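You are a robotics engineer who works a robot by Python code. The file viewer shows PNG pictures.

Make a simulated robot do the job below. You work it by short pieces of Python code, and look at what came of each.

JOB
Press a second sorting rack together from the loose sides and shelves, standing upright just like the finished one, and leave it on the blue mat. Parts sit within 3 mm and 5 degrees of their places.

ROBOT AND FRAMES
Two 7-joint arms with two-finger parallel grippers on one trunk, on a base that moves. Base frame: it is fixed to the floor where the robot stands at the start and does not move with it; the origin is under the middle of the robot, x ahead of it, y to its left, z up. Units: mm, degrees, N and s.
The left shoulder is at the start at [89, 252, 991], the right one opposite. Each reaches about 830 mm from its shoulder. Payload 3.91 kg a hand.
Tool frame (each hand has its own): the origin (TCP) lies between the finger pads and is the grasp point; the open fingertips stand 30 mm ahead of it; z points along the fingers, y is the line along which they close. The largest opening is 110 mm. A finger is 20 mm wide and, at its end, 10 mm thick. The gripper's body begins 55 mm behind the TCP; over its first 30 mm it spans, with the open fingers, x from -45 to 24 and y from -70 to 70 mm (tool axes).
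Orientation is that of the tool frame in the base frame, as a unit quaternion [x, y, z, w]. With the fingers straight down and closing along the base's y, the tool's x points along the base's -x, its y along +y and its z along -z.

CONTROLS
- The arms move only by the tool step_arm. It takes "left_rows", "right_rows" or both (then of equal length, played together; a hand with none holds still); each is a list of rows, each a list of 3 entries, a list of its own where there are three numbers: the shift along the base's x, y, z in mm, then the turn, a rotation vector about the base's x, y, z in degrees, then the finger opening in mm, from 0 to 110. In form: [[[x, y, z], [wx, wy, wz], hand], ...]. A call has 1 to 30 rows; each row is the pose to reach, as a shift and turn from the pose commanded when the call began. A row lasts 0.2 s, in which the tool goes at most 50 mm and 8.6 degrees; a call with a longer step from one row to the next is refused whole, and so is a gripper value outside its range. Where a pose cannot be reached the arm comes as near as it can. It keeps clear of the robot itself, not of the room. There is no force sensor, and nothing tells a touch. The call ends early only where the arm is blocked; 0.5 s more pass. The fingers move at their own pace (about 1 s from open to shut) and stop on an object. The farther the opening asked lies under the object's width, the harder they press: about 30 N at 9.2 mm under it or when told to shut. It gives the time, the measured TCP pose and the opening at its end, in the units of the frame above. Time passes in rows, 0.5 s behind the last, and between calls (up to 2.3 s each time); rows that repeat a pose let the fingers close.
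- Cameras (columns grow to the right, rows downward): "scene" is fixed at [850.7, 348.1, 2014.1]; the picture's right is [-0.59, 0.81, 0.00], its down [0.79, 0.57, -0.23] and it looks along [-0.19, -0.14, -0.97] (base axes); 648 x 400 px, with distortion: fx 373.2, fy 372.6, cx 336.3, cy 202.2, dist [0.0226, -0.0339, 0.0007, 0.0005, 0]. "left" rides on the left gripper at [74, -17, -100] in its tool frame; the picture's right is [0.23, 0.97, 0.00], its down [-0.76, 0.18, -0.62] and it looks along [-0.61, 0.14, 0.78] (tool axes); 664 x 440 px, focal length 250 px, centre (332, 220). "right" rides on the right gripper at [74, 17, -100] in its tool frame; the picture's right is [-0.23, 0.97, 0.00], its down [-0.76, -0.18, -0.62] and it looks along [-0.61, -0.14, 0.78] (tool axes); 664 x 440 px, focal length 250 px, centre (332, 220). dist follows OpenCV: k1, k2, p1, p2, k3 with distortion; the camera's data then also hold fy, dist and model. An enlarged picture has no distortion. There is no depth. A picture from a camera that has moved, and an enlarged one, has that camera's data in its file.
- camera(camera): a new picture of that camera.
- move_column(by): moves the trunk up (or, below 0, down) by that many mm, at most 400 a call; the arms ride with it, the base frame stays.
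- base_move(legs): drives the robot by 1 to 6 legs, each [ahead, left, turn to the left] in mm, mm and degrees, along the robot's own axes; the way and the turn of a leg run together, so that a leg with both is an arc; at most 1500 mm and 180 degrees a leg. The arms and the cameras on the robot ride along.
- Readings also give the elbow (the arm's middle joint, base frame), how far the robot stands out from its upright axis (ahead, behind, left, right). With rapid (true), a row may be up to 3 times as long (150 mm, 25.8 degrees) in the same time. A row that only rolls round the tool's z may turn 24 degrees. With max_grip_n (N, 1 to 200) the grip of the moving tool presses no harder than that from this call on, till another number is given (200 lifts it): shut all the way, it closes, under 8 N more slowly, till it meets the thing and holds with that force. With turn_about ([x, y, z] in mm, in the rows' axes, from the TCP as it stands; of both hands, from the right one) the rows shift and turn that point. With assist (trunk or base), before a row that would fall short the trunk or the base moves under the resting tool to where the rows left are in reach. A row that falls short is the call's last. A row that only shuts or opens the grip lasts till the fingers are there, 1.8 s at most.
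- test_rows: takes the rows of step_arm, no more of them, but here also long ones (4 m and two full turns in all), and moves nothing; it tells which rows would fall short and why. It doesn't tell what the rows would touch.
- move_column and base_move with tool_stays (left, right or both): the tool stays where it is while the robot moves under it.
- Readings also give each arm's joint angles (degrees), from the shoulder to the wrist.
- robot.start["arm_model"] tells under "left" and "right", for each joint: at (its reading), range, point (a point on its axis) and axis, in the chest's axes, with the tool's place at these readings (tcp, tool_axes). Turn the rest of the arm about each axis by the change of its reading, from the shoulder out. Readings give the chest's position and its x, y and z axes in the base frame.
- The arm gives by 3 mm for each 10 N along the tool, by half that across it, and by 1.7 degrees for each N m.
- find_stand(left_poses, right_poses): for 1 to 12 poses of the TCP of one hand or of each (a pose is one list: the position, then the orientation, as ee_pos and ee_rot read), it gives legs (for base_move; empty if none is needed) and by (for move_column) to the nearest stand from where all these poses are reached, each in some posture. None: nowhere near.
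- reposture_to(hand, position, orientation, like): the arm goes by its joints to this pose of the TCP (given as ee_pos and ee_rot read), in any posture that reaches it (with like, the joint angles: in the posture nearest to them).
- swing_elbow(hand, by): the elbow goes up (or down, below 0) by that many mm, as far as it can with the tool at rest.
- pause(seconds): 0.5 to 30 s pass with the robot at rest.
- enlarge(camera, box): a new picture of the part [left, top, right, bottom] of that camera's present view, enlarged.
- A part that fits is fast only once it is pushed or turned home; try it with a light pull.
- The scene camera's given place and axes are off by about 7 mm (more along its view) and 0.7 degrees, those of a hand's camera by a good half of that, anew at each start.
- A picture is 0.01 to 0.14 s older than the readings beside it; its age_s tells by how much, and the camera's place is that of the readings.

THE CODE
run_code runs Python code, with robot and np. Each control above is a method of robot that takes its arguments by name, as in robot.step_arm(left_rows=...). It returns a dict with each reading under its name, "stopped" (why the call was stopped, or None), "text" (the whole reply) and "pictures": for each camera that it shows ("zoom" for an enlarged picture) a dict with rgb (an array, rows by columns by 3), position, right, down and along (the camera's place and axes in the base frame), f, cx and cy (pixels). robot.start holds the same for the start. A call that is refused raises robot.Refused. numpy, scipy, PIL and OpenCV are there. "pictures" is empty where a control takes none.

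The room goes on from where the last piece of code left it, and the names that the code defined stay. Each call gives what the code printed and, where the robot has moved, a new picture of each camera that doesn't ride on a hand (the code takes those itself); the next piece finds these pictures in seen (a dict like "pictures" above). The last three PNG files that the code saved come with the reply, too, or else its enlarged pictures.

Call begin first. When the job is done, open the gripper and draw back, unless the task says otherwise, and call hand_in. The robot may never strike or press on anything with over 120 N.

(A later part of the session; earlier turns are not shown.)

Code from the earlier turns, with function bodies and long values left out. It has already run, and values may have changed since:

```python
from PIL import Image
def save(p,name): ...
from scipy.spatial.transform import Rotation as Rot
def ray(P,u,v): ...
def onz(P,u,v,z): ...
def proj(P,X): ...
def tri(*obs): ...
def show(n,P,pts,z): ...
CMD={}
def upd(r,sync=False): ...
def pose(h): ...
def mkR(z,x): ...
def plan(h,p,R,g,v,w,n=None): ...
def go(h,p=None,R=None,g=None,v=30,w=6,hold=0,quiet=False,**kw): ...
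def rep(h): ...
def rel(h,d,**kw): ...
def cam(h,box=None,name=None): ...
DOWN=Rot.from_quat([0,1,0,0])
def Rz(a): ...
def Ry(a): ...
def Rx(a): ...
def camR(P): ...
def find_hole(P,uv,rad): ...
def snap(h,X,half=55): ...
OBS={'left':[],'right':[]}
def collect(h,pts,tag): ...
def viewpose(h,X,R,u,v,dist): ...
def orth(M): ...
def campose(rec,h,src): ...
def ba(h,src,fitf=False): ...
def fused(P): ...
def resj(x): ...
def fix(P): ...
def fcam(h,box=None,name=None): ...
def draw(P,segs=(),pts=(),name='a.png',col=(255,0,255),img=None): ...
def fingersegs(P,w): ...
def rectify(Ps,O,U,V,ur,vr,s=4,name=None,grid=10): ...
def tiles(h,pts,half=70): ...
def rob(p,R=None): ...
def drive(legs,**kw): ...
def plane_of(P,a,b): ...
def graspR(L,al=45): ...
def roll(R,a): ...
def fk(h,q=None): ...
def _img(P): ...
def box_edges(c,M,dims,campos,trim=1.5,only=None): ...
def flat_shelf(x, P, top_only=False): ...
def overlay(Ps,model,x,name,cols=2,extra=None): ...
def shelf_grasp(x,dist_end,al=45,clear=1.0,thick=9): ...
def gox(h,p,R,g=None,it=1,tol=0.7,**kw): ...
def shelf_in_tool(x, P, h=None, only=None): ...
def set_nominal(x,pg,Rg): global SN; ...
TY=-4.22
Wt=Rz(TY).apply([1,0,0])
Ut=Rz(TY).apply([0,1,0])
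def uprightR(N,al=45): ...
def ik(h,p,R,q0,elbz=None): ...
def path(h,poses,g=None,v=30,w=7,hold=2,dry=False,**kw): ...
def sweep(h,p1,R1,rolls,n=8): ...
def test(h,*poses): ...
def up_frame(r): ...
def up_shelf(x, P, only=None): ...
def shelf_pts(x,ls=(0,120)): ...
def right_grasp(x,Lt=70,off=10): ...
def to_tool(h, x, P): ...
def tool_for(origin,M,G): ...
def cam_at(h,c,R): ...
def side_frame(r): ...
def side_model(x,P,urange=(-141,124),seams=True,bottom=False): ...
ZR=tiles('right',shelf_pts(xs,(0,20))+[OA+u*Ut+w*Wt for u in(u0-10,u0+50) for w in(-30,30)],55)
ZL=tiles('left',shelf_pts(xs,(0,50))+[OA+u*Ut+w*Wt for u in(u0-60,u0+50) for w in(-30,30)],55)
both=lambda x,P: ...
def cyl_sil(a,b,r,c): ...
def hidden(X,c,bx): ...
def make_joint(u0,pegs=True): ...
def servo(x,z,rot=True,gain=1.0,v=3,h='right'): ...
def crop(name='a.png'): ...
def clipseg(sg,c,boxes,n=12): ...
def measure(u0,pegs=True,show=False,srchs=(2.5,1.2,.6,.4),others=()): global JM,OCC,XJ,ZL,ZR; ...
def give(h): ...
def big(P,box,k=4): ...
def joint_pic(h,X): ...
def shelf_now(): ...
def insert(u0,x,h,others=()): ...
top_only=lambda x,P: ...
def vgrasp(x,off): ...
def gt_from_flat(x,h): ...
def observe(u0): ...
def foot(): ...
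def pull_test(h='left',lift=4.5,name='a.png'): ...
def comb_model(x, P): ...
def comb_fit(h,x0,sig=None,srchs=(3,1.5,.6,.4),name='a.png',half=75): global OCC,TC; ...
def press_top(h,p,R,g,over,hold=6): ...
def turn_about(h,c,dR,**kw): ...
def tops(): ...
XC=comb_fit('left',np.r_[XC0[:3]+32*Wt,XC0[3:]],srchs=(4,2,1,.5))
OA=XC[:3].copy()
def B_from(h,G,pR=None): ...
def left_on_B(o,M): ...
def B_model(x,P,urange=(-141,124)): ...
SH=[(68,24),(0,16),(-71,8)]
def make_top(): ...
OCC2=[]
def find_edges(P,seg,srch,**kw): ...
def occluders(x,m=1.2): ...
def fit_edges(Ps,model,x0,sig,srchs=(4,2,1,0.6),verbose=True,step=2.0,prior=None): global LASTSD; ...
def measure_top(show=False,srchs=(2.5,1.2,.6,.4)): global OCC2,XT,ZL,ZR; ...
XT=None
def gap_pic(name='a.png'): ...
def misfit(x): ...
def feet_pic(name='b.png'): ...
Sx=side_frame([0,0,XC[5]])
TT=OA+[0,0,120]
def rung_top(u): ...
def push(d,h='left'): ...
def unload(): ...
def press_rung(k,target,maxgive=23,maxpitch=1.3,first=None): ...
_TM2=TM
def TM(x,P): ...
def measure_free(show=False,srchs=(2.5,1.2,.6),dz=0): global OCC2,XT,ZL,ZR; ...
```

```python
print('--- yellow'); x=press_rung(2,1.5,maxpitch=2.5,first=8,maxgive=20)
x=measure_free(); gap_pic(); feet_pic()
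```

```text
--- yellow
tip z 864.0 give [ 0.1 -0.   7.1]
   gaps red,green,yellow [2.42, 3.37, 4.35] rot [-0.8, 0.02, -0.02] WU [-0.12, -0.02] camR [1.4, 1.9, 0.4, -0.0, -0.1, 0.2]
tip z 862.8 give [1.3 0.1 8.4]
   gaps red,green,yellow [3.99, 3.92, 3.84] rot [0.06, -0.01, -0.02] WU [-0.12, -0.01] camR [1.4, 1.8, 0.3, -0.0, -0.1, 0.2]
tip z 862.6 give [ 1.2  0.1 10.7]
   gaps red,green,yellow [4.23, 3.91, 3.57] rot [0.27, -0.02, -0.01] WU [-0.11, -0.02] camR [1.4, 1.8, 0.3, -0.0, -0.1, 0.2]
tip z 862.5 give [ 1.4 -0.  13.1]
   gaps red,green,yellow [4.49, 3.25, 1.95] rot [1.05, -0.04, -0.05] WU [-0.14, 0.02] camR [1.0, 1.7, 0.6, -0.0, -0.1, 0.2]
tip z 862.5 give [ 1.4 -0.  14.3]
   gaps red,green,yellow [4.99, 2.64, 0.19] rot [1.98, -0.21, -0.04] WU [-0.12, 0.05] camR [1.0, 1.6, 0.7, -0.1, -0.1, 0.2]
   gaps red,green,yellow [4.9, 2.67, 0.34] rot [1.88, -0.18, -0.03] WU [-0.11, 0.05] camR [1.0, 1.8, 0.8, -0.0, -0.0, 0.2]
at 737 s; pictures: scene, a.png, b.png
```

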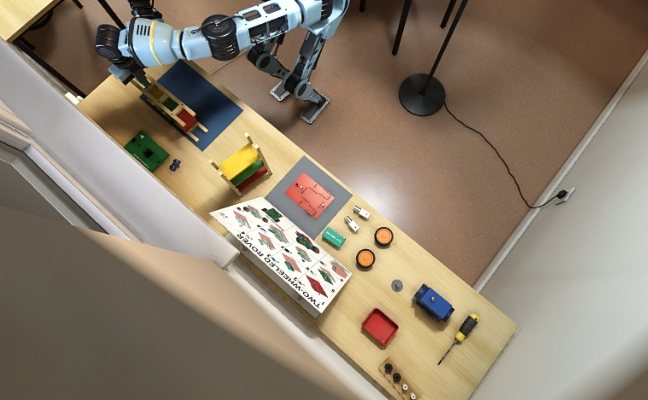

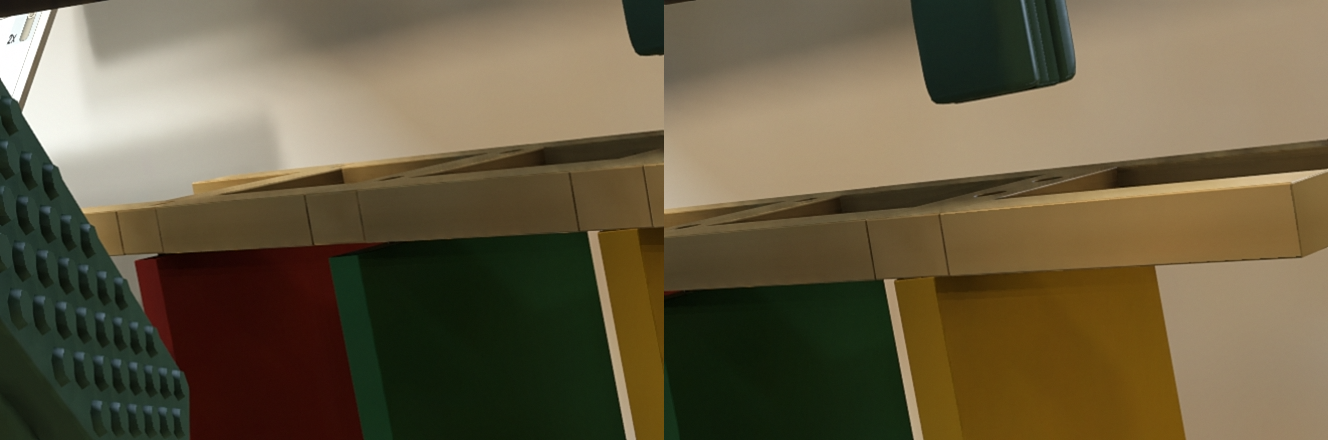

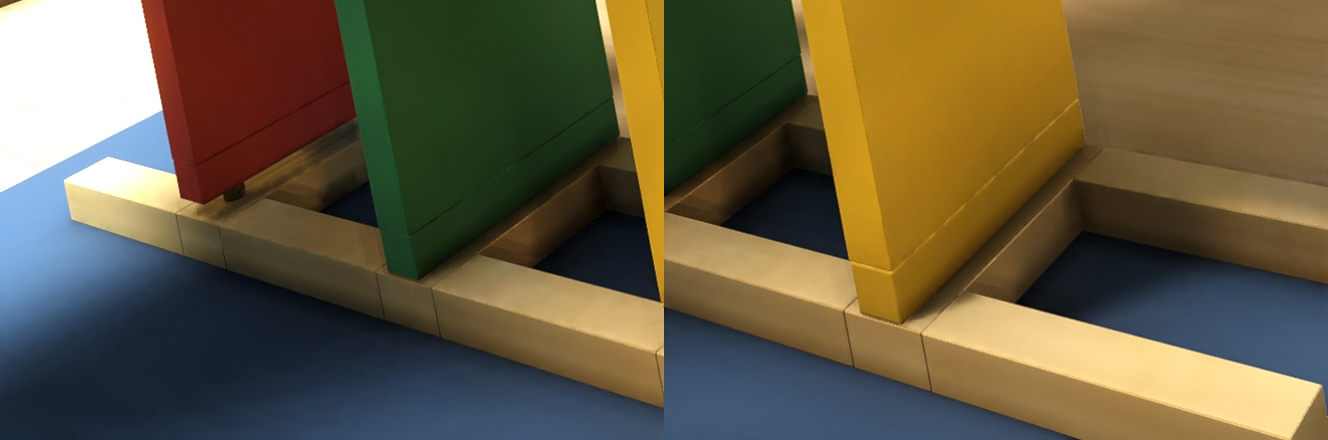

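```python
print('--- green'); x=press_rung(1,0.1,maxpitch=3,first=8,maxgive=20)
x=measure_free(); gap_pic(); feet_pic()
```

```text
--- green
tip z 863.9 give [1.2 0.9 8. ]
   gaps red,green,yellow [2.16, 1.38, 0.57] rot [0.66, -0.13, -0.03] WU [-0.02, -0.11] camR [1.2, 0.9, 0.6, 0.0, -0.1, 0.1]
tip z 863.9 give [ 1.2  0.9 10.5]
   gaps red,green,yellow [2.18, 1.4, 0.59] rot [0.65, -0.13, -0.03] WU [-0.02, -0.12] camR [1.3, 0.9, 0.5, 0.0, -0.1, 0.1]
tip z 863.9 give [ 1.2  0.9 13. ]
   gaps red,green,yellow [2.19, 1.41, 0.6] rot [0.66, -0.13, -0.03] WU [-0.01, -0.12] camR [1.4, 0.8, 0.3, -0.0, -0.1, 0.0]
tip z 863.8 give [ 1.1  0.9 15.4]
   gaps red,green,yellow [2.24, 1.45, 0.63] rot [0.66, -0.17, -0.0] WU [-0.04, -0.11] camR [1.3, 1.0, 1.9, -0.0, -0.1, 0.1]
tip z 863.8 give [ 1.1  0.9 17.9]
   gaps red,green,yellow [2.21, 1.43, 0.61] rot [0.66, -0.19, -0.0] WU [-0.03, -0.11] camR [1.3, 0.9, 1.8, -0.0, -0.1, 0.1]
tip z 863.8 give [ 1.1  0.9 20. ]
   gaps red,green,yellow [1.13, 0.74, 0.34] rot [0.32, -0.07, 0.01] WU [0.0, -0.11] camR [1.4, 0.9, 1.8, -0.0, -0.1, 0.1]
   gaps red,green,yellow [1.08, 0.74, 0.39] rot [0.29, 0.01, 0.0] WU [-0.01, -0.13] camR [1.4, 0.6, -0.2, -0.0, 0.0, 0.2]
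at 748 s; pictures: scene, a.png, b.png
```

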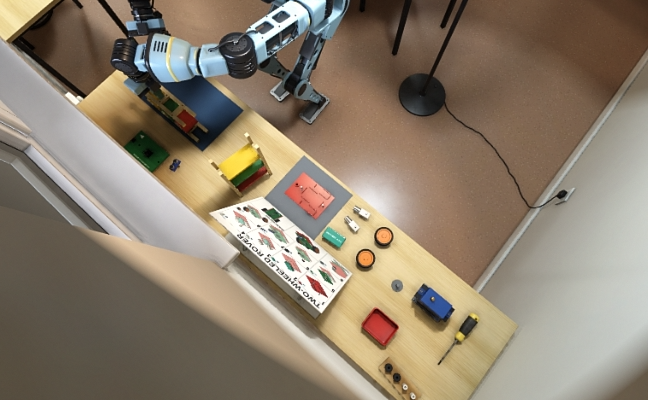

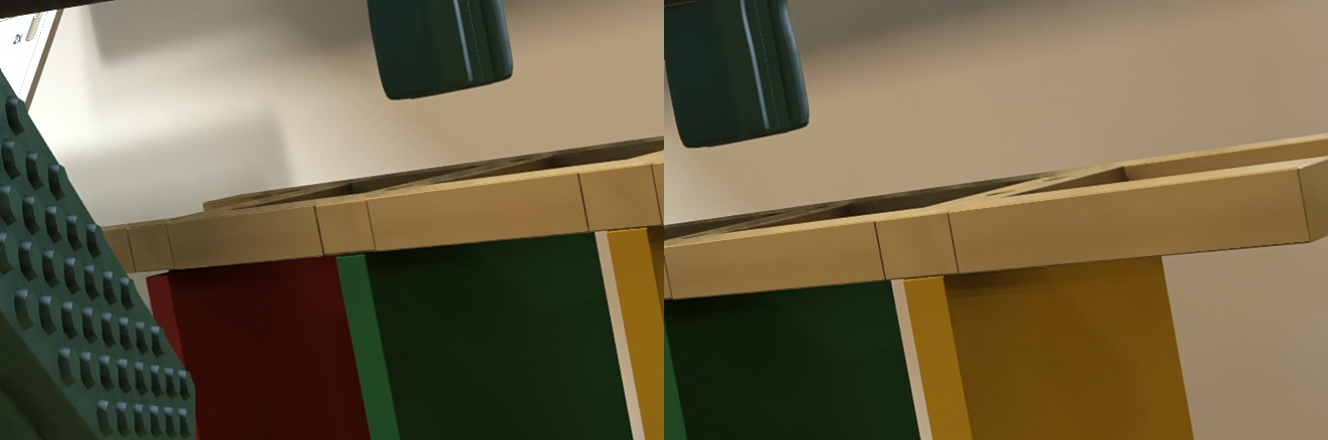

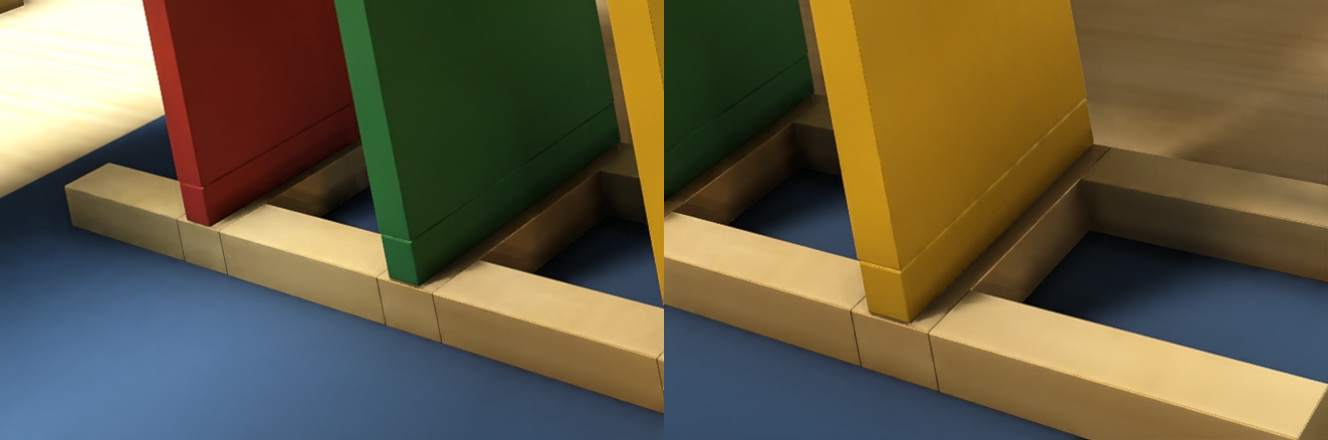

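```python
def firm(k,give=20):
    u=SH[k][0]
    go('left',rung_top(u)+[0,0,47],v=25,quiet=True)
    e=pose('left')[0]-CMD['left'][0]; go('left',rung_top(u)+[0,0,33]-0.7*e,v=7,quiet=True)
    push(10)
    for g in(13,16.5,give):
        push(g-(pose('left')[0][2]-CMD['left'][0][2]))
    unload(); return measure_free()
for k in(0,1,2): print('---',k); x=firm(k)
gap_pic(); feet_pic()
```

```text
--- 0
tip z 862.6 give [0.2 0.7 6.3]
tip z 861.5 give [ 1.2  1.1 11.9]
tip z 861.3 give [ 1.1  1.2 16.3]
tip z 861.2 give [ 1.3  1.1 19.9]
   gaps red,green,yellow [0.04, 0.72, 1.43] rot [-0.57, 0.28, -0.0] WU [-0.02, -0.12] camR [0.7, 0.7, 0.3, -0.1, 0.0, 0.1]
--- 1
tip z 861.9 give [2.7 0.  7.5]
tip z 861.8 give [ 2.6 -0.1 12.9]
tip z 861.8 give [ 2.5 -0.1 16.5]
tip z 861.7 give [ 2.4 -0.1 19.9]
   gaps red,green,yellow [0.81, 0.79, 0.76] rot [0.02, 0.11, -0.01] WU [-0.08, -0.12] camR [1.5, 2.0, -0.4, -0.1, -0.0, 0.1]
--- 2
tip z 862.8 give [ 0.3 -0.8  7.2]
tip z 862.6 give [ 0.2 -0.8 12.8]
tip z 862.6 give [-0.1 -0.7 16.5]
tip z 862.5 give [-0.1 -0.6 19.9]
   gaps red,green,yellow [0.37, 0.33, 0.28] rot [0.04, 0.2, -0.03] WU [-0.02, -0.09] camR [1.0, 1.8, 0.1, -0.2, -0.0, 0.2]
at 780 s; pictures: scene, a.png, b.png
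```

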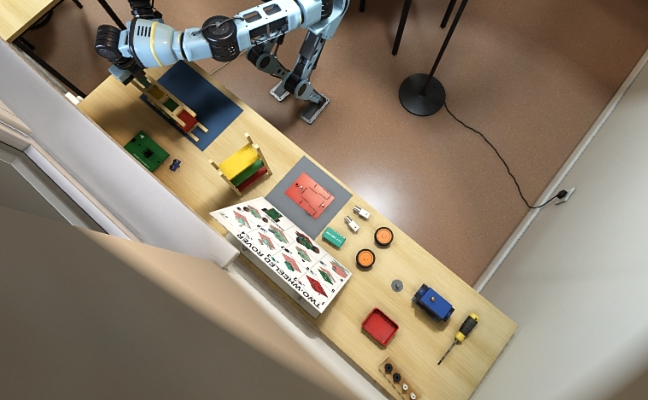

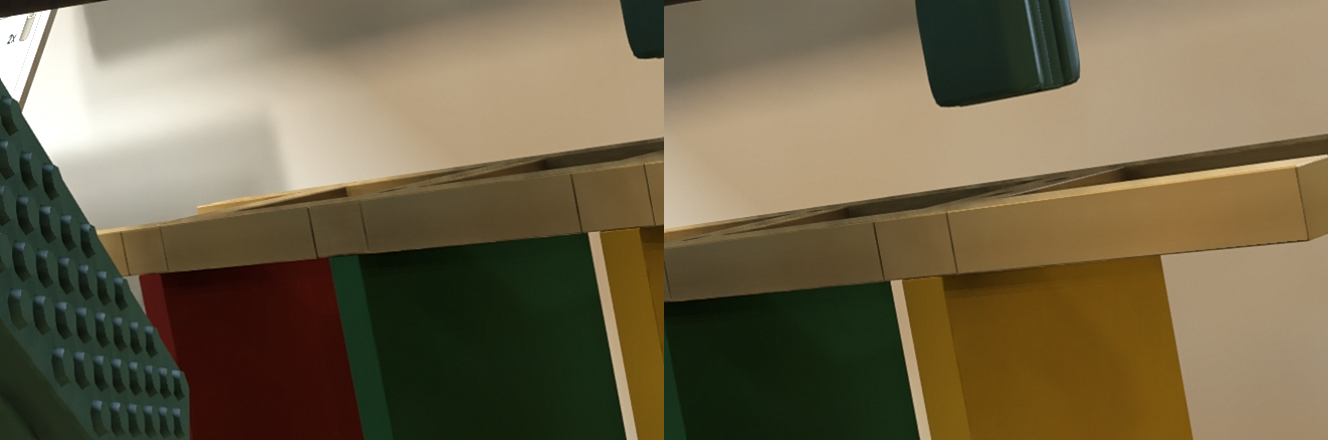

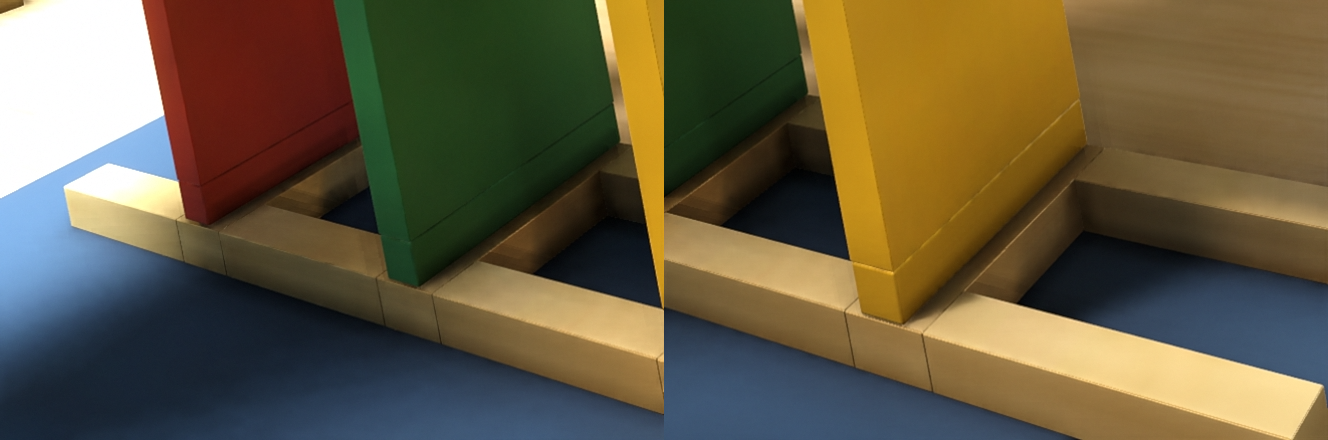

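```python
rel('left',[0,0,60],v=20,quiet=True)
go('left',[500,-260,1060],Rz(TY)*Ry(-15)*DOWN,g=110,v=25)
OA=OA+np.array([1.0,1.3,0.2]); TT=OA+[0,0,120]
Rg=Rz(XC[5])*graspR(-Ut)
pgR=OA+[0,0,130+4]-17*Ut
rel('right',[-20,-30,70],v=20,quiet=True)
pr=sweep('right',[600,-620,980],Rg,1,n=8); r=path('right',pr+[(pgR+[0,-30,60],Rg),(pgR,Rg)],dry=True)
if 'every row' in r['text']:
    path('right',pr,w=8,g=80)
    gox('right',pgR+[0,-25,50],Rg,v=15,it=0)
    Ta=tiles('right',[OA+[0,0,130]+u*Ut+w*Wt for u in(-20,123) for w in(-30,30)],80)
    xB=fit_edges(Ta[1:],side_model,np.r_[OA+[0,0,130],0,0,XC[5]],[3,3,3,.2,.2,2],srchs=(2.5,1.2,.6))
    draw(Ta[0],[s[:2] for s in side_model(xB,Ta[0]) if s is not None],name='a.png'); overlay(Ta[1:],side_model,xB,'b.png')
```

```text
left pos [ 501.  -259.8 1013.2] err [  1.    0.2 -46.8] rerr [0.01, 0.28, -0.17] w 109.7 q [144.9, 55.5, -79.8, 125.1, -78.6, 100.1, -109.5]
roll 149.4
every row is in reach
right pos [ 599. -618.  980.] err [-1.  2.  0.] rerr [0.01, 0.09, 0.19] w 79.8 q [103.4, 33.2, -41.6, 93.2, -79.6, 90.0, -34.2]
right at [ 668.2 -534.2  915.4] miss [ 0.3 -1.5  0.2] cmd err [-0.4 -0.1  0.2] rerr [0.11, 0.13, 0.29] w 79.8
fit [668.51, -491.67, 862.23, 0.02, -0.11, 0.26] sd [0.03, 0.07, 0.17, 0.1, 0.14, 0.03] n 371 inl 0.94
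at 793 s; pictures: scene, a.png, b.png
```

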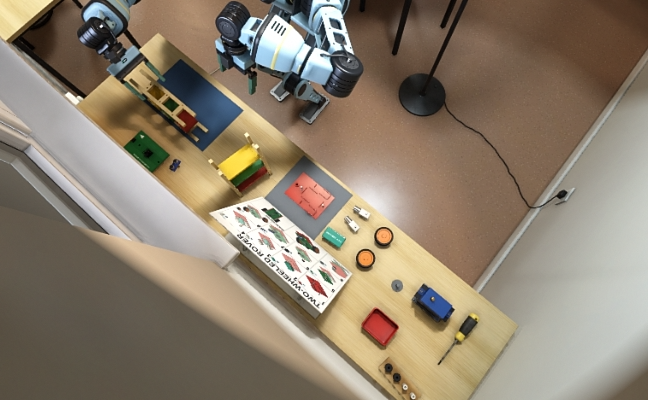

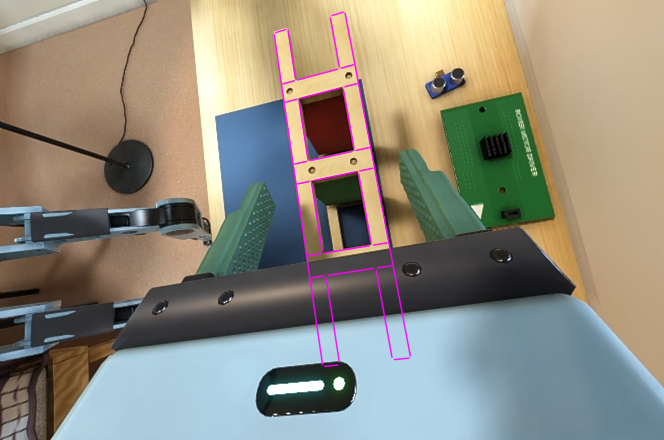

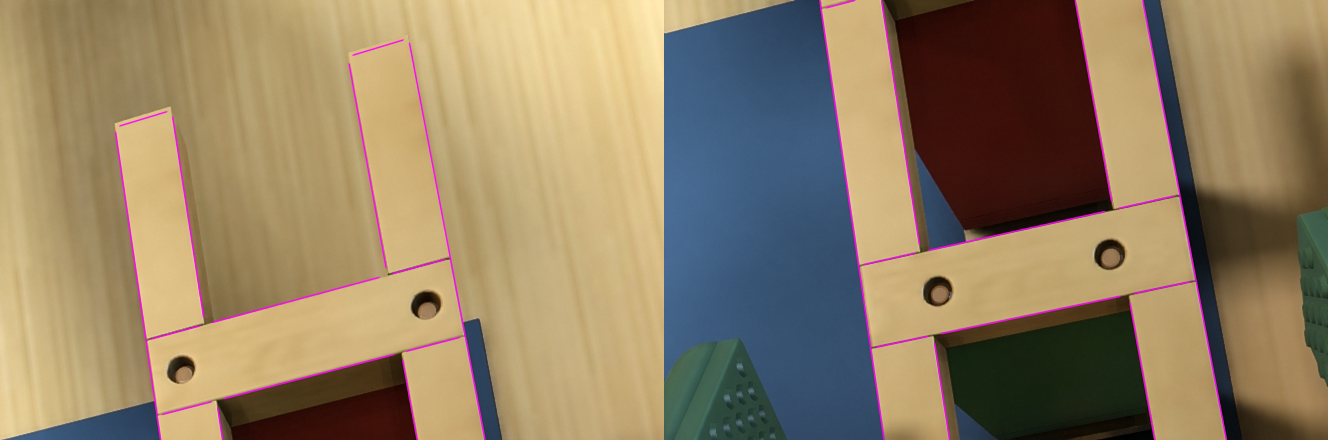

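```python
CMD['left']=pose('left'); go('left',[480,-240,1060],Rz(TY)*Ry(-22)*DOWN,v=20,hold=1)
pgR=xB[:3]+[0,0,4]-17*Ut; Rg=Rz(xB[5])*graspR(-Ut)
gox('right',pgR+[0,0,12],Rg,v=10,it=0); gox('right',pgR,Rg,v=4)
go('right',g=30,hold=8)
p,R=pose('right'); GR_=(R.inv().apply(xB[:3]-p),R.inv().as_matrix()@side_frame([0,0,xB[5]]))
a=fcam('right',[250,40,420,153])
rel('right',[0,0,7],v=1.5,hold=3)
b=fcam('right',[250,40,420,153]); c=cam('scene',[140,70,220,150])
Image.fromarray(np.hstack([a['rgb'],b['rgb']])).save('a.png')
Q=fcam('left'); print(proj(Q,OA)); 
Z=fix(snap('left',OA+30*Ut,70)); save(Z,'b.png'); save(Q,'c.png')
```

```text
left pos [ 481.2 -239.8 1058.7] err [ 1.2  0.2 -1.3] rerr [0.15, -0.04, -0.19] w 109.7 q [151.8, 59.4, -76.3, 128.2, -76.4, 102.5, -109.7]
right at [ 666.1 -506.7  877.2] miss [-1.2  1.9 -1. ] cmd err [-1.5  1.7 -1. ] rerr [0.21, -0.07, 0.07] w 79.8
right at [ 666.8 -508.9  866.7] miss [-0.5 -0.3  0.5] cmd err [-1.5  0.9 -0.2] rerr [0.19, 0.05, 0.21] w 79.8
right pos [ 666.9 -508.8  866.9] err [-1.4  1.   0. ] rerr [0.19, 0.05, 0.21] w 59.6 q [100.4, 16.1, -51.4, 73.7, -91.2, 78.2, -44.2]
right pos [ 667.8 -509.7  871.9] err [-0.5  0.1 -2. ] rerr [0.08, 0.01, 0.11] w 59.6 q [101.0, 16.0, -51.3, 73.7, -91.0, 78.6, -43.8]
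[191.3  88.4]
at 801 s; pictures: scene, a.png, b.png, c.png
```

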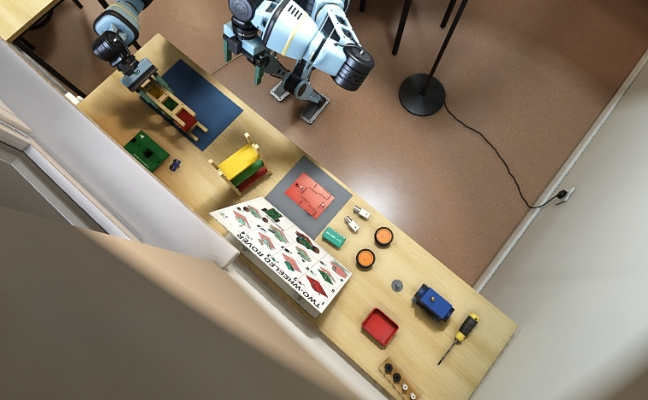

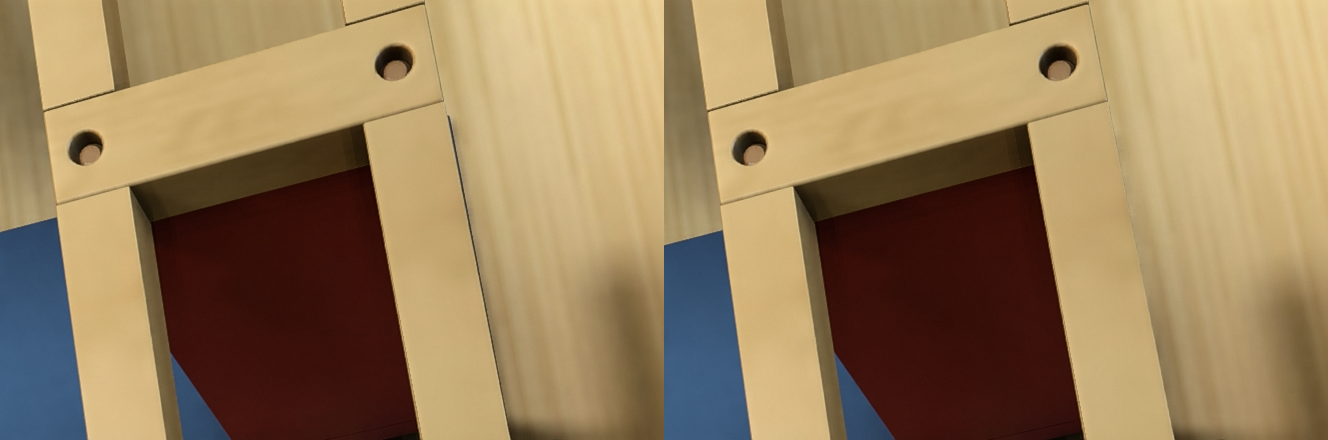

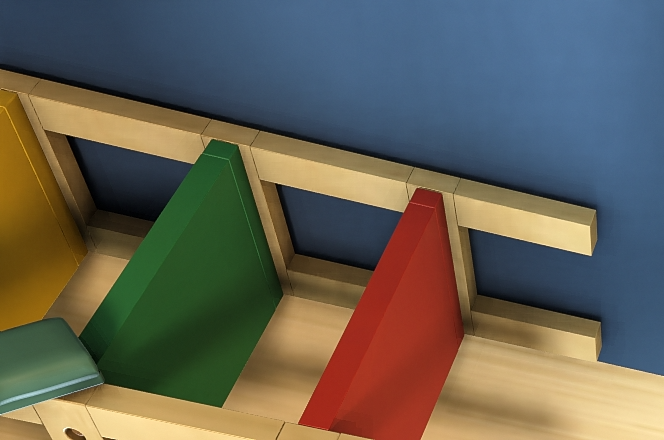

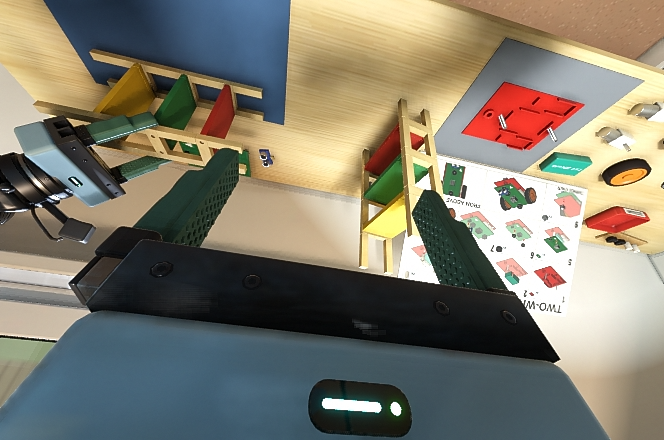

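```python
pm=np.array([603,-545,916.])
rel('right',[0,0,43],v=6,quiet=True); go('right',pm,v=8)
Rup=roll(Rg,180)
pr=[(pm,roll(Rg,a)) for a in(30,60,90,120,150,180)]
r=path('right',pr+[(pm-[0,0,62],Rup)],dry=True)
if 'every row' in r['text']:
    path('right',pr[:3],w=3.5,hold=1); Q=fcam('left',name='b.png'); a=fcam('right',[250,40,420,153])
    path('right',pr[3:],w=3.5,hold=3); b=fcam('right',[250,40,420,153])
    Image.fromarray(np.hstack([a['rgb'],b['rgb']])).save('a.png'); Q=fcam('left',name='c.png')
```

```text
right pos [ 600.6 -544.6  916.5] err [-2.4  0.4  0.5] rerr [0.08, 0.01, 0.11] w 59.6 q [99.1, 26.6, -48.1, 94.5, -87.9, 81.5, -31.9]
every row is in reach
right pos [ 602.2 -545.1  915.9] err [-0.8 -0.1 -0.1] rerr [0.06, -0.21, 0.27] w 59.6 q [99.9, 27.2, -49.4, 94.2, -86.9, 80.5, 57.6]
right pos [ 601.1 -544.8  915.2] err [-1.9  0.2 -0.8] rerr [-0.26, -0.3, 0.06] w 59.6 q [99.9, 27.6, -50.3, 94.5, -87.0, 79.8, 147.7]
at 817 s; pictures: scene, b.png, a.png, c.png
```

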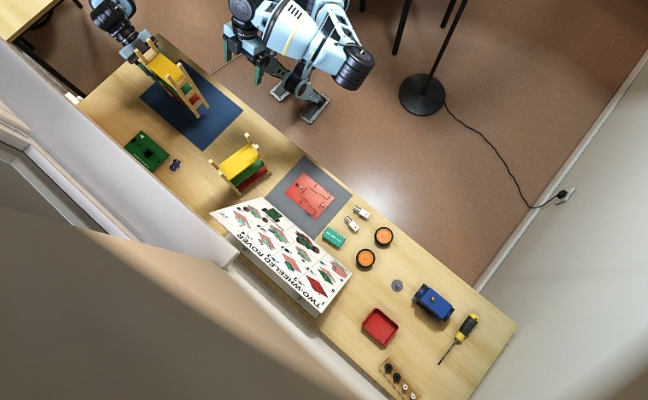

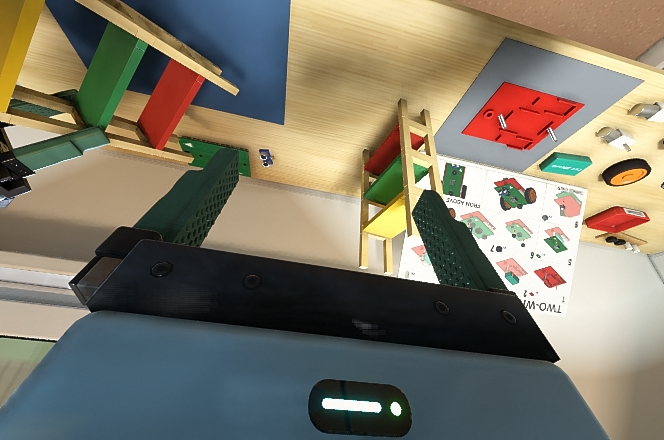

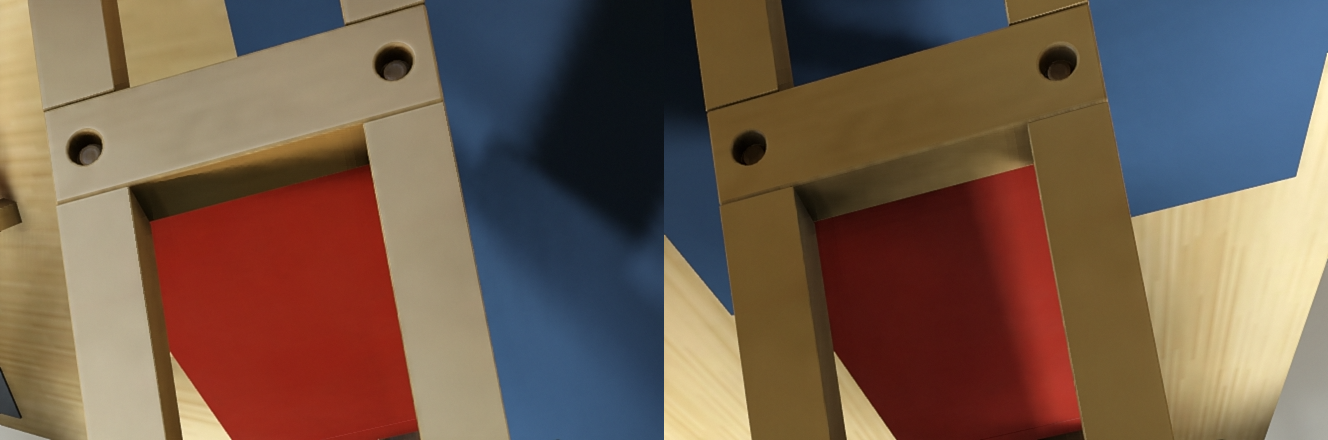

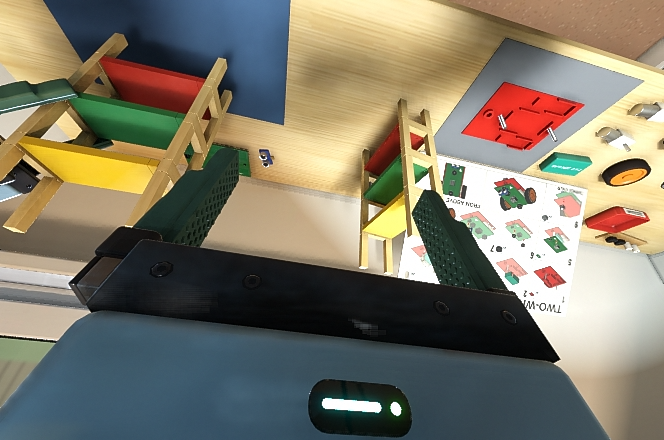

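```python
c1=onz(Q,285,124,721); c2=onz(fix(OBS['right'][-1]['P0']),183,109,721); c3=onz(fix(OBS['right'][-1]['P0']),478,31,721); c4=onz(fix(OBS['right'][-1]['P0']),257,239,721)
MATC=(c1+c2+c3+c4)/4; print(c1,c2,c3,c4,MATC)
o,M=B_from('right',GR_); feet=np.array([o+M@[w,123.5,z] for w in(-30,30) for z in(0,-140)]); print(feet,M.round(3))
d=MATC-feet.mean(0); d[2]=0
rel('right',d,v=8,quiet=True)
o,M=B_from('right',GR_); feet=np.array([o+M@[w,123.5,z] for w in(-30,30) for z in(0,-140)]); print(feet)
rel('right',[0,0,-(feet[:,2].min()-721-6)],v=8,hold=2)
for i in range(7):
    rel('right',[0,0,-1.7],v=1,hold=2,quiet=True); e=pose('right')[0]-CMD['right'][0]; o,M=B_from('right',GR_); print(e,(o+M@[0,123.5,-70])[2].round(1),(pose('right')[1]*CMD['right'][1].inv()).as_rotvec(degrees=True).round(2).tolist())
    if e[2]>1.2: break
Q=fcam('left',name='a.png'); Z=fix(snap('left',MATC+[0,0,10],80)); save(Z,'b.png')
```

```text
[ 720.5 -331.1  721. ] [ 479.6 -654.1  721. ] [ 504.8 -318.3  721. ] [ 697.2 -669.1  721. ] [ 600.5 -493.1  721. ]
[[ 631.2 -542.3  774.5]
 [ 640.5 -402.6  774.4]
 [ 571.3 -538.3  774.4]
 [ 580.7 -398.6  774.3]] [[-1.   0.  -0.1]
 [ 0.1 -0.  -1. ]
 [-0.  -1.   0. ]]
[[ 625.2 -564.3  774.6]
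 [ 634.5 -424.6  774.6]
 [ 565.3 -560.3  774.6]
 [ 574.6 -420.6  774.6]]
right pos [ 596.2 -566.4  868.4] err [-1.4  1.3 -0. ] rerr [-0.19, -0.23, 0.09] w 59.6 q [94.0, 31.3, -50.5, 96.1, -87.9, 77.0, 142.9]
[-0.3  1.5 -0.5] 725.5 [-0.19, -0.23, 0.09]
[-2.3  0.7  0.3] 724.6 [-0.19, -0.23, 0.09]
[-2.4  1.   1.5] 724.4 [0.02, -0.39, 0.02]
at 822 s; pictures: scene, a.png, b.png
```

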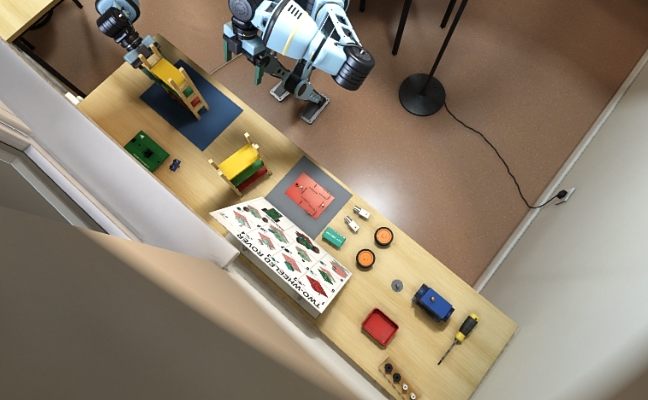

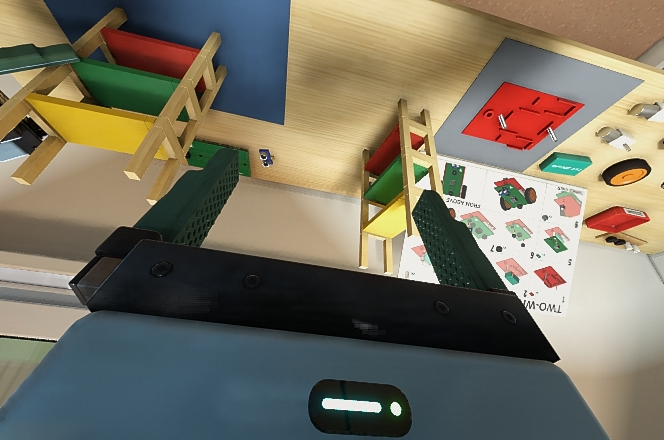

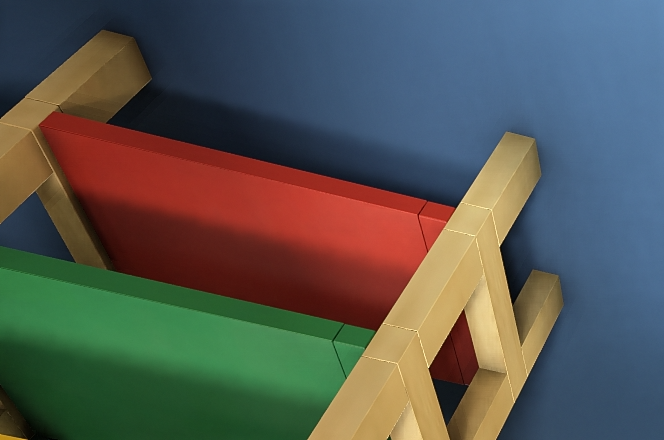

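```python
rep('right'); rep('left')
import inspect
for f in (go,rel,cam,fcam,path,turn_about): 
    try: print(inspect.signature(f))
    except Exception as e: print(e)
r=robot.camera(camera='scene')
from PIL import Image
Image.fromarray(r['pictures']['scene']['rgb']).save('s.png')
r=robot.camera(camera='left')
Image.fromarray(r['pictures']['left']['rgb']).save('l.png')
r=robot.camera(camera='right')
Image.fromarray(r['pictures']['right']['rgb']).save('r.png')
```

```text
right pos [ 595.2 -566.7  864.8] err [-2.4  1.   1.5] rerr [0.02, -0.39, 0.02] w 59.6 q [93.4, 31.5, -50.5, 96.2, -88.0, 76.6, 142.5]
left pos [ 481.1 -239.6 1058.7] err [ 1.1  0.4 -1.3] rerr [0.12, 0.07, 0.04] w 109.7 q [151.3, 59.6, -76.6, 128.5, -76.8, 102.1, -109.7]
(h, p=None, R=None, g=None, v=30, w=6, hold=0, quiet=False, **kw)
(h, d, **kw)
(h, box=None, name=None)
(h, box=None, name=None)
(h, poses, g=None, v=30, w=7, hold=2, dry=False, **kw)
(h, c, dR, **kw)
at 822 s; pictures: s.png, l.png, r.png
```

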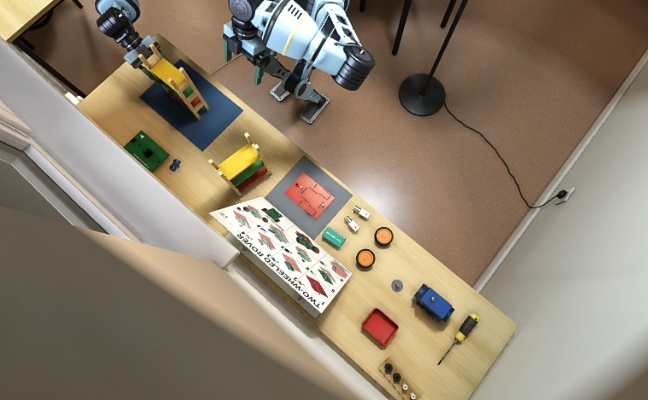

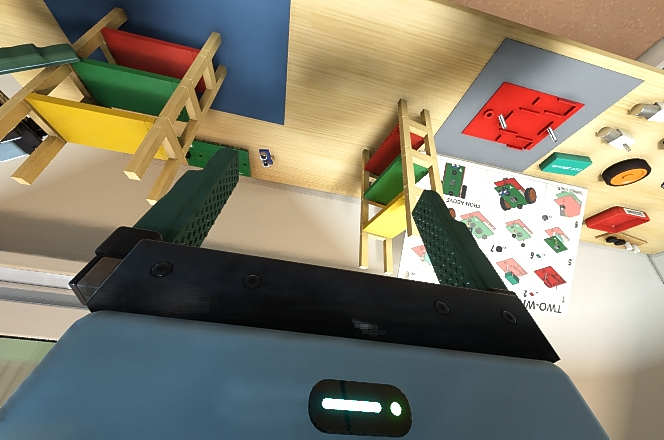

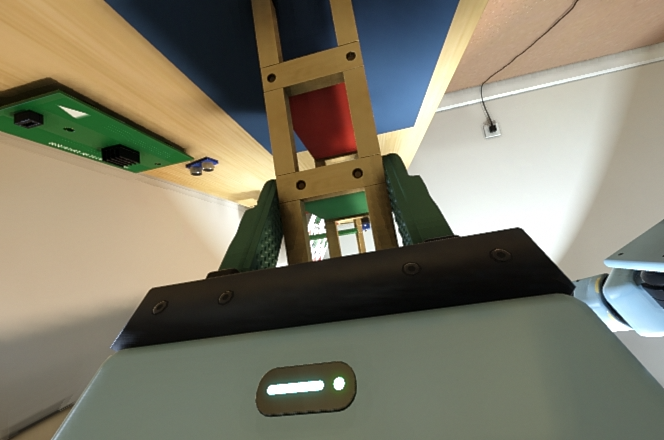

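```python
a=fcam('left',[60,0,260,110],'a.png')
b=fcam('left',[0,0,300,220],'b.png')
c=fcam('left',[330,80,480,290],'c.png')
```

```text
at 822 s; pictures: a.png, b.png, c.png
```

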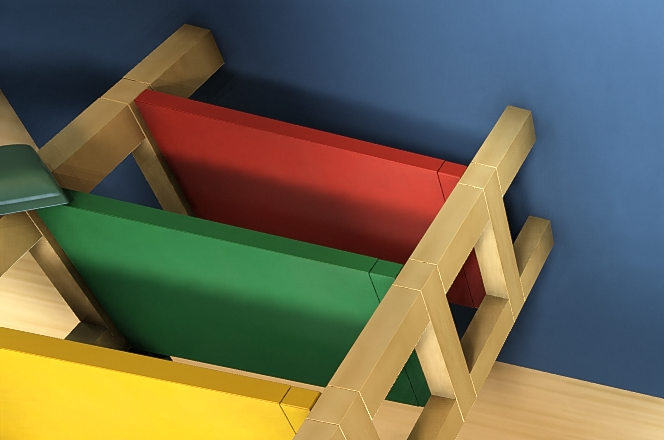

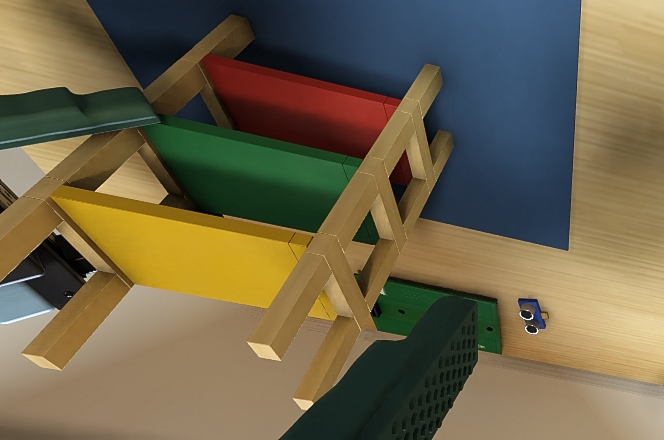

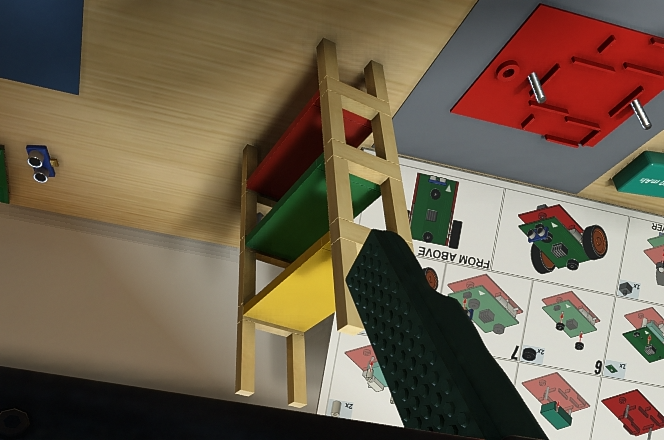

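```python
print(CMD['right'][0])
for i in range(2):
    rel('right',np.array([0,0,-1.0]),v=3,hold=2)
a=fcam('left',[60,0,260,110],'a.png')
```

```text
[ 597.6 -567.7  863.3]
right pos [ 595.6 -567.2  864.9] err [-2.   0.5  2.6] rerr [0.1, -0.38, 0.21] w 59.6 q [93.3, 31.5, -50.5, 96.2, -88.0, 76.5, 142.3]
right pos [ 595.6 -567.3  864.9] err [-2.   0.4  3.6] rerr [0.07, -0.35, 0.13] w 59.6 q [93.3, 31.5, -50.5, 96.2, -87.9, 76.5, 142.3]
at 824 s; pictures: scene, a.png
```

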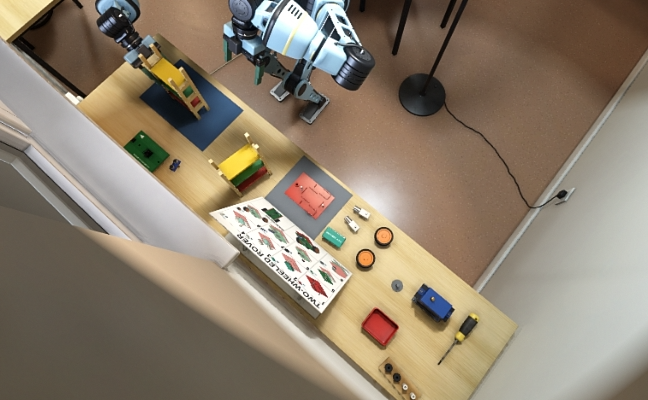

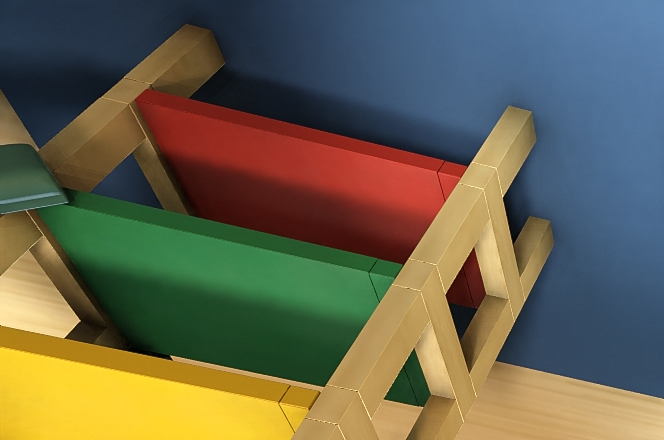

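```python
p,R=CMD['right']
go('right',p=np.array([596.0,-567.3,863.8]),v=3,hold=2)
for g in (56,62,70,85):
    go('right',g=g,hold=4)
a=fcam('left',[0,0,300,220],'a.png')
b=fcam('right',None,'b.png')
```

```text
right pos [ 594.8 -567.1  864.3] err [-1.2  0.2  0.5] rerr [0.02, -0.54, -0.04] w 59.6 q [93.2, 31.8, -50.5, 96.9, -88.3, 76.2, 142.8]
right pos [ 595.1 -567.   864.3] err [-0.9  0.3  0.5] rerr [-0.15, -0.23, -0.35] w 59.7 q [93.4, 31.7, -50.6, 96.7, -88.3, 76.5, 143.1]
right pos [ 593.9 -567.2  863.2] err [-2.1  0.1 -0.6] rerr [-0.26, -0.16, 0.12] w 61.9 q [93.4, 31.6, -50.6, 96.6, -88.1, 76.6, 142.9]
right pos [ 594.  -567.3  863.2] err [-2.   0.  -0.6] rerr [-0.26, -0.16, 0.12] w 69.7 q [93.4, 31.6, -50.6, 96.6, -88.1, 76.6, 142.9]
right pos [ 594.  -567.2  863.2] err [-2.   0.1 -0.6] rerr [-0.26, -0.16, 0.12] w 84.8 q [93.4, 31.6, -50.6, 96.6, -88.1, 76.6, 142.9]
at 830 s; pictures: scene, a.png, b.png
```

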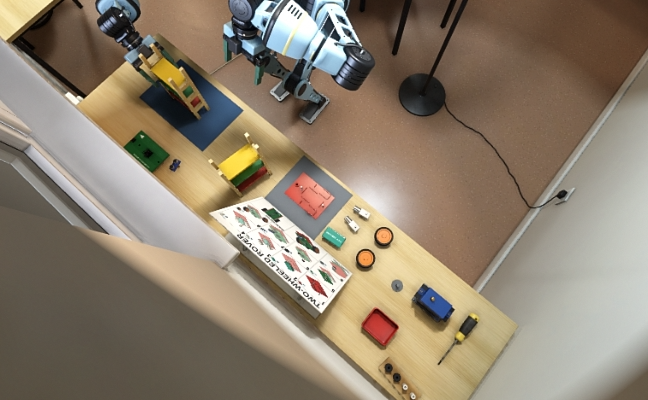

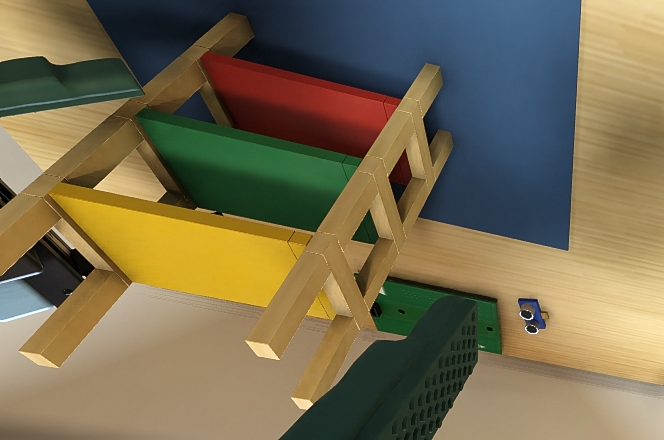

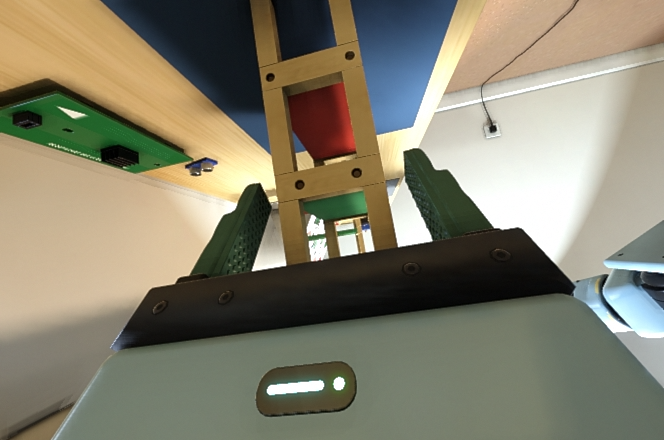

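```python
p,R=CMD['right']
print(test('right',(p-Ut*40+np.array([0,0,8]),R),(p-Ut*90+np.array([0,0,30]),R)))
rel('right',-Ut*40+np.array([0,0,8]),v=10,hold=1)
rel('right',-Ut*50+np.array([0,0,22]),v=15,hold=2)
a=fcam('left',[0,0,300,220],'a.png')
b=fcam('right',None,'b.png')
```

```text
every row is in reach
{'stopped': None, 'text': 'every row is in reach', 'every row is in reach': '', 'pictures': {}}
right pos [ 590.8 -606.3  870.2] err [-2.3  0.9 -1.6] rerr [-0.26, -0.16, 0.12] w 84.8 q [92.6, 36.5, -48.1, 97.8, -84.6, 78.4, 139.9]
right pos [ 588.  -656.   893.5] err [-1.4  1.1 -0.3] rerr [-0.26, -0.16, 0.12] w 84.8 q [93.3, 41.8, -44.7, 97.3, -79.5, 82.3, 136.5]
at 832 s; pictures: scene, a.png, b.png
```

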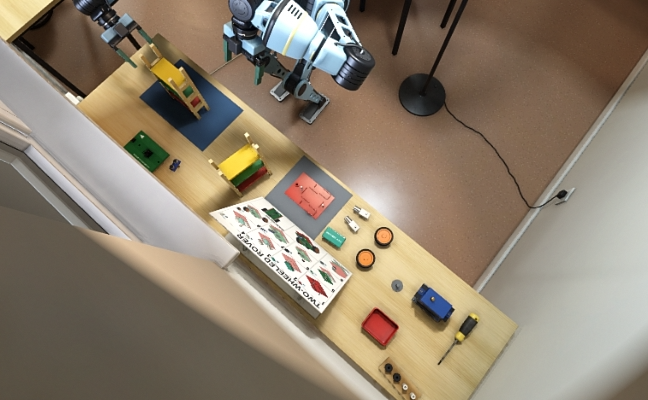

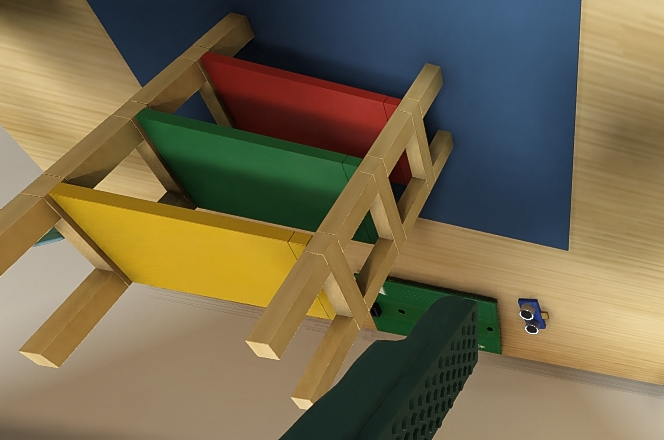

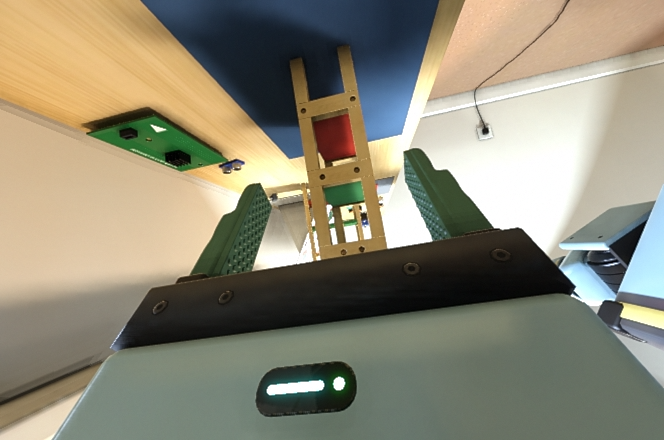

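```python
a=fcam('left',[345,105,445,205],'a.png')
b=cam('scene',[190,115,290,205],'b.png')
c=cam('scene',[125,35,245,150],'c.png')
```

```text
at 832 s; pictures: a.png, b.png, c.png
```

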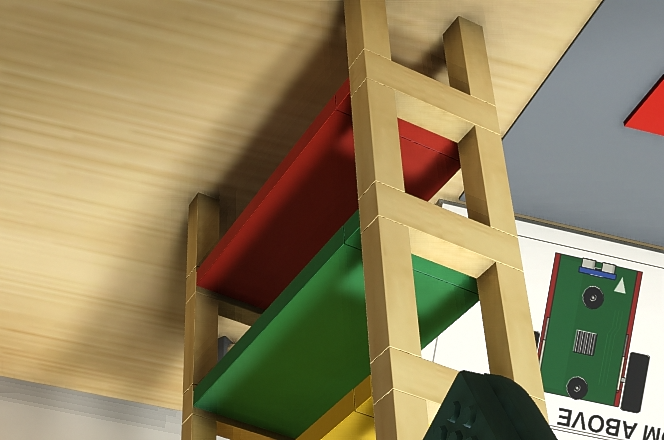

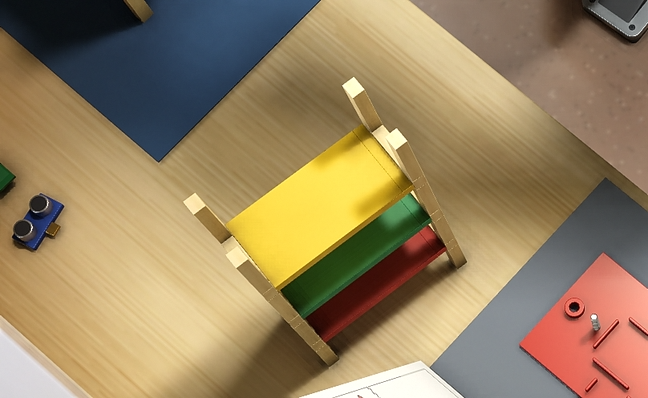

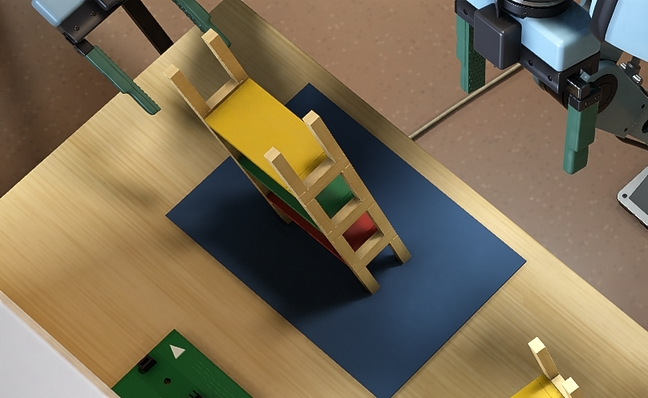

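```python
a=fcam('left',[150,20,230,100],'a.png')
b=fcam('left',[110,85,190,165],'b.png')
c=fcam('left',[10,15,120,135],'c.png')
```

```text
at 832 s; pictures: a.png, b.png, c.png
```

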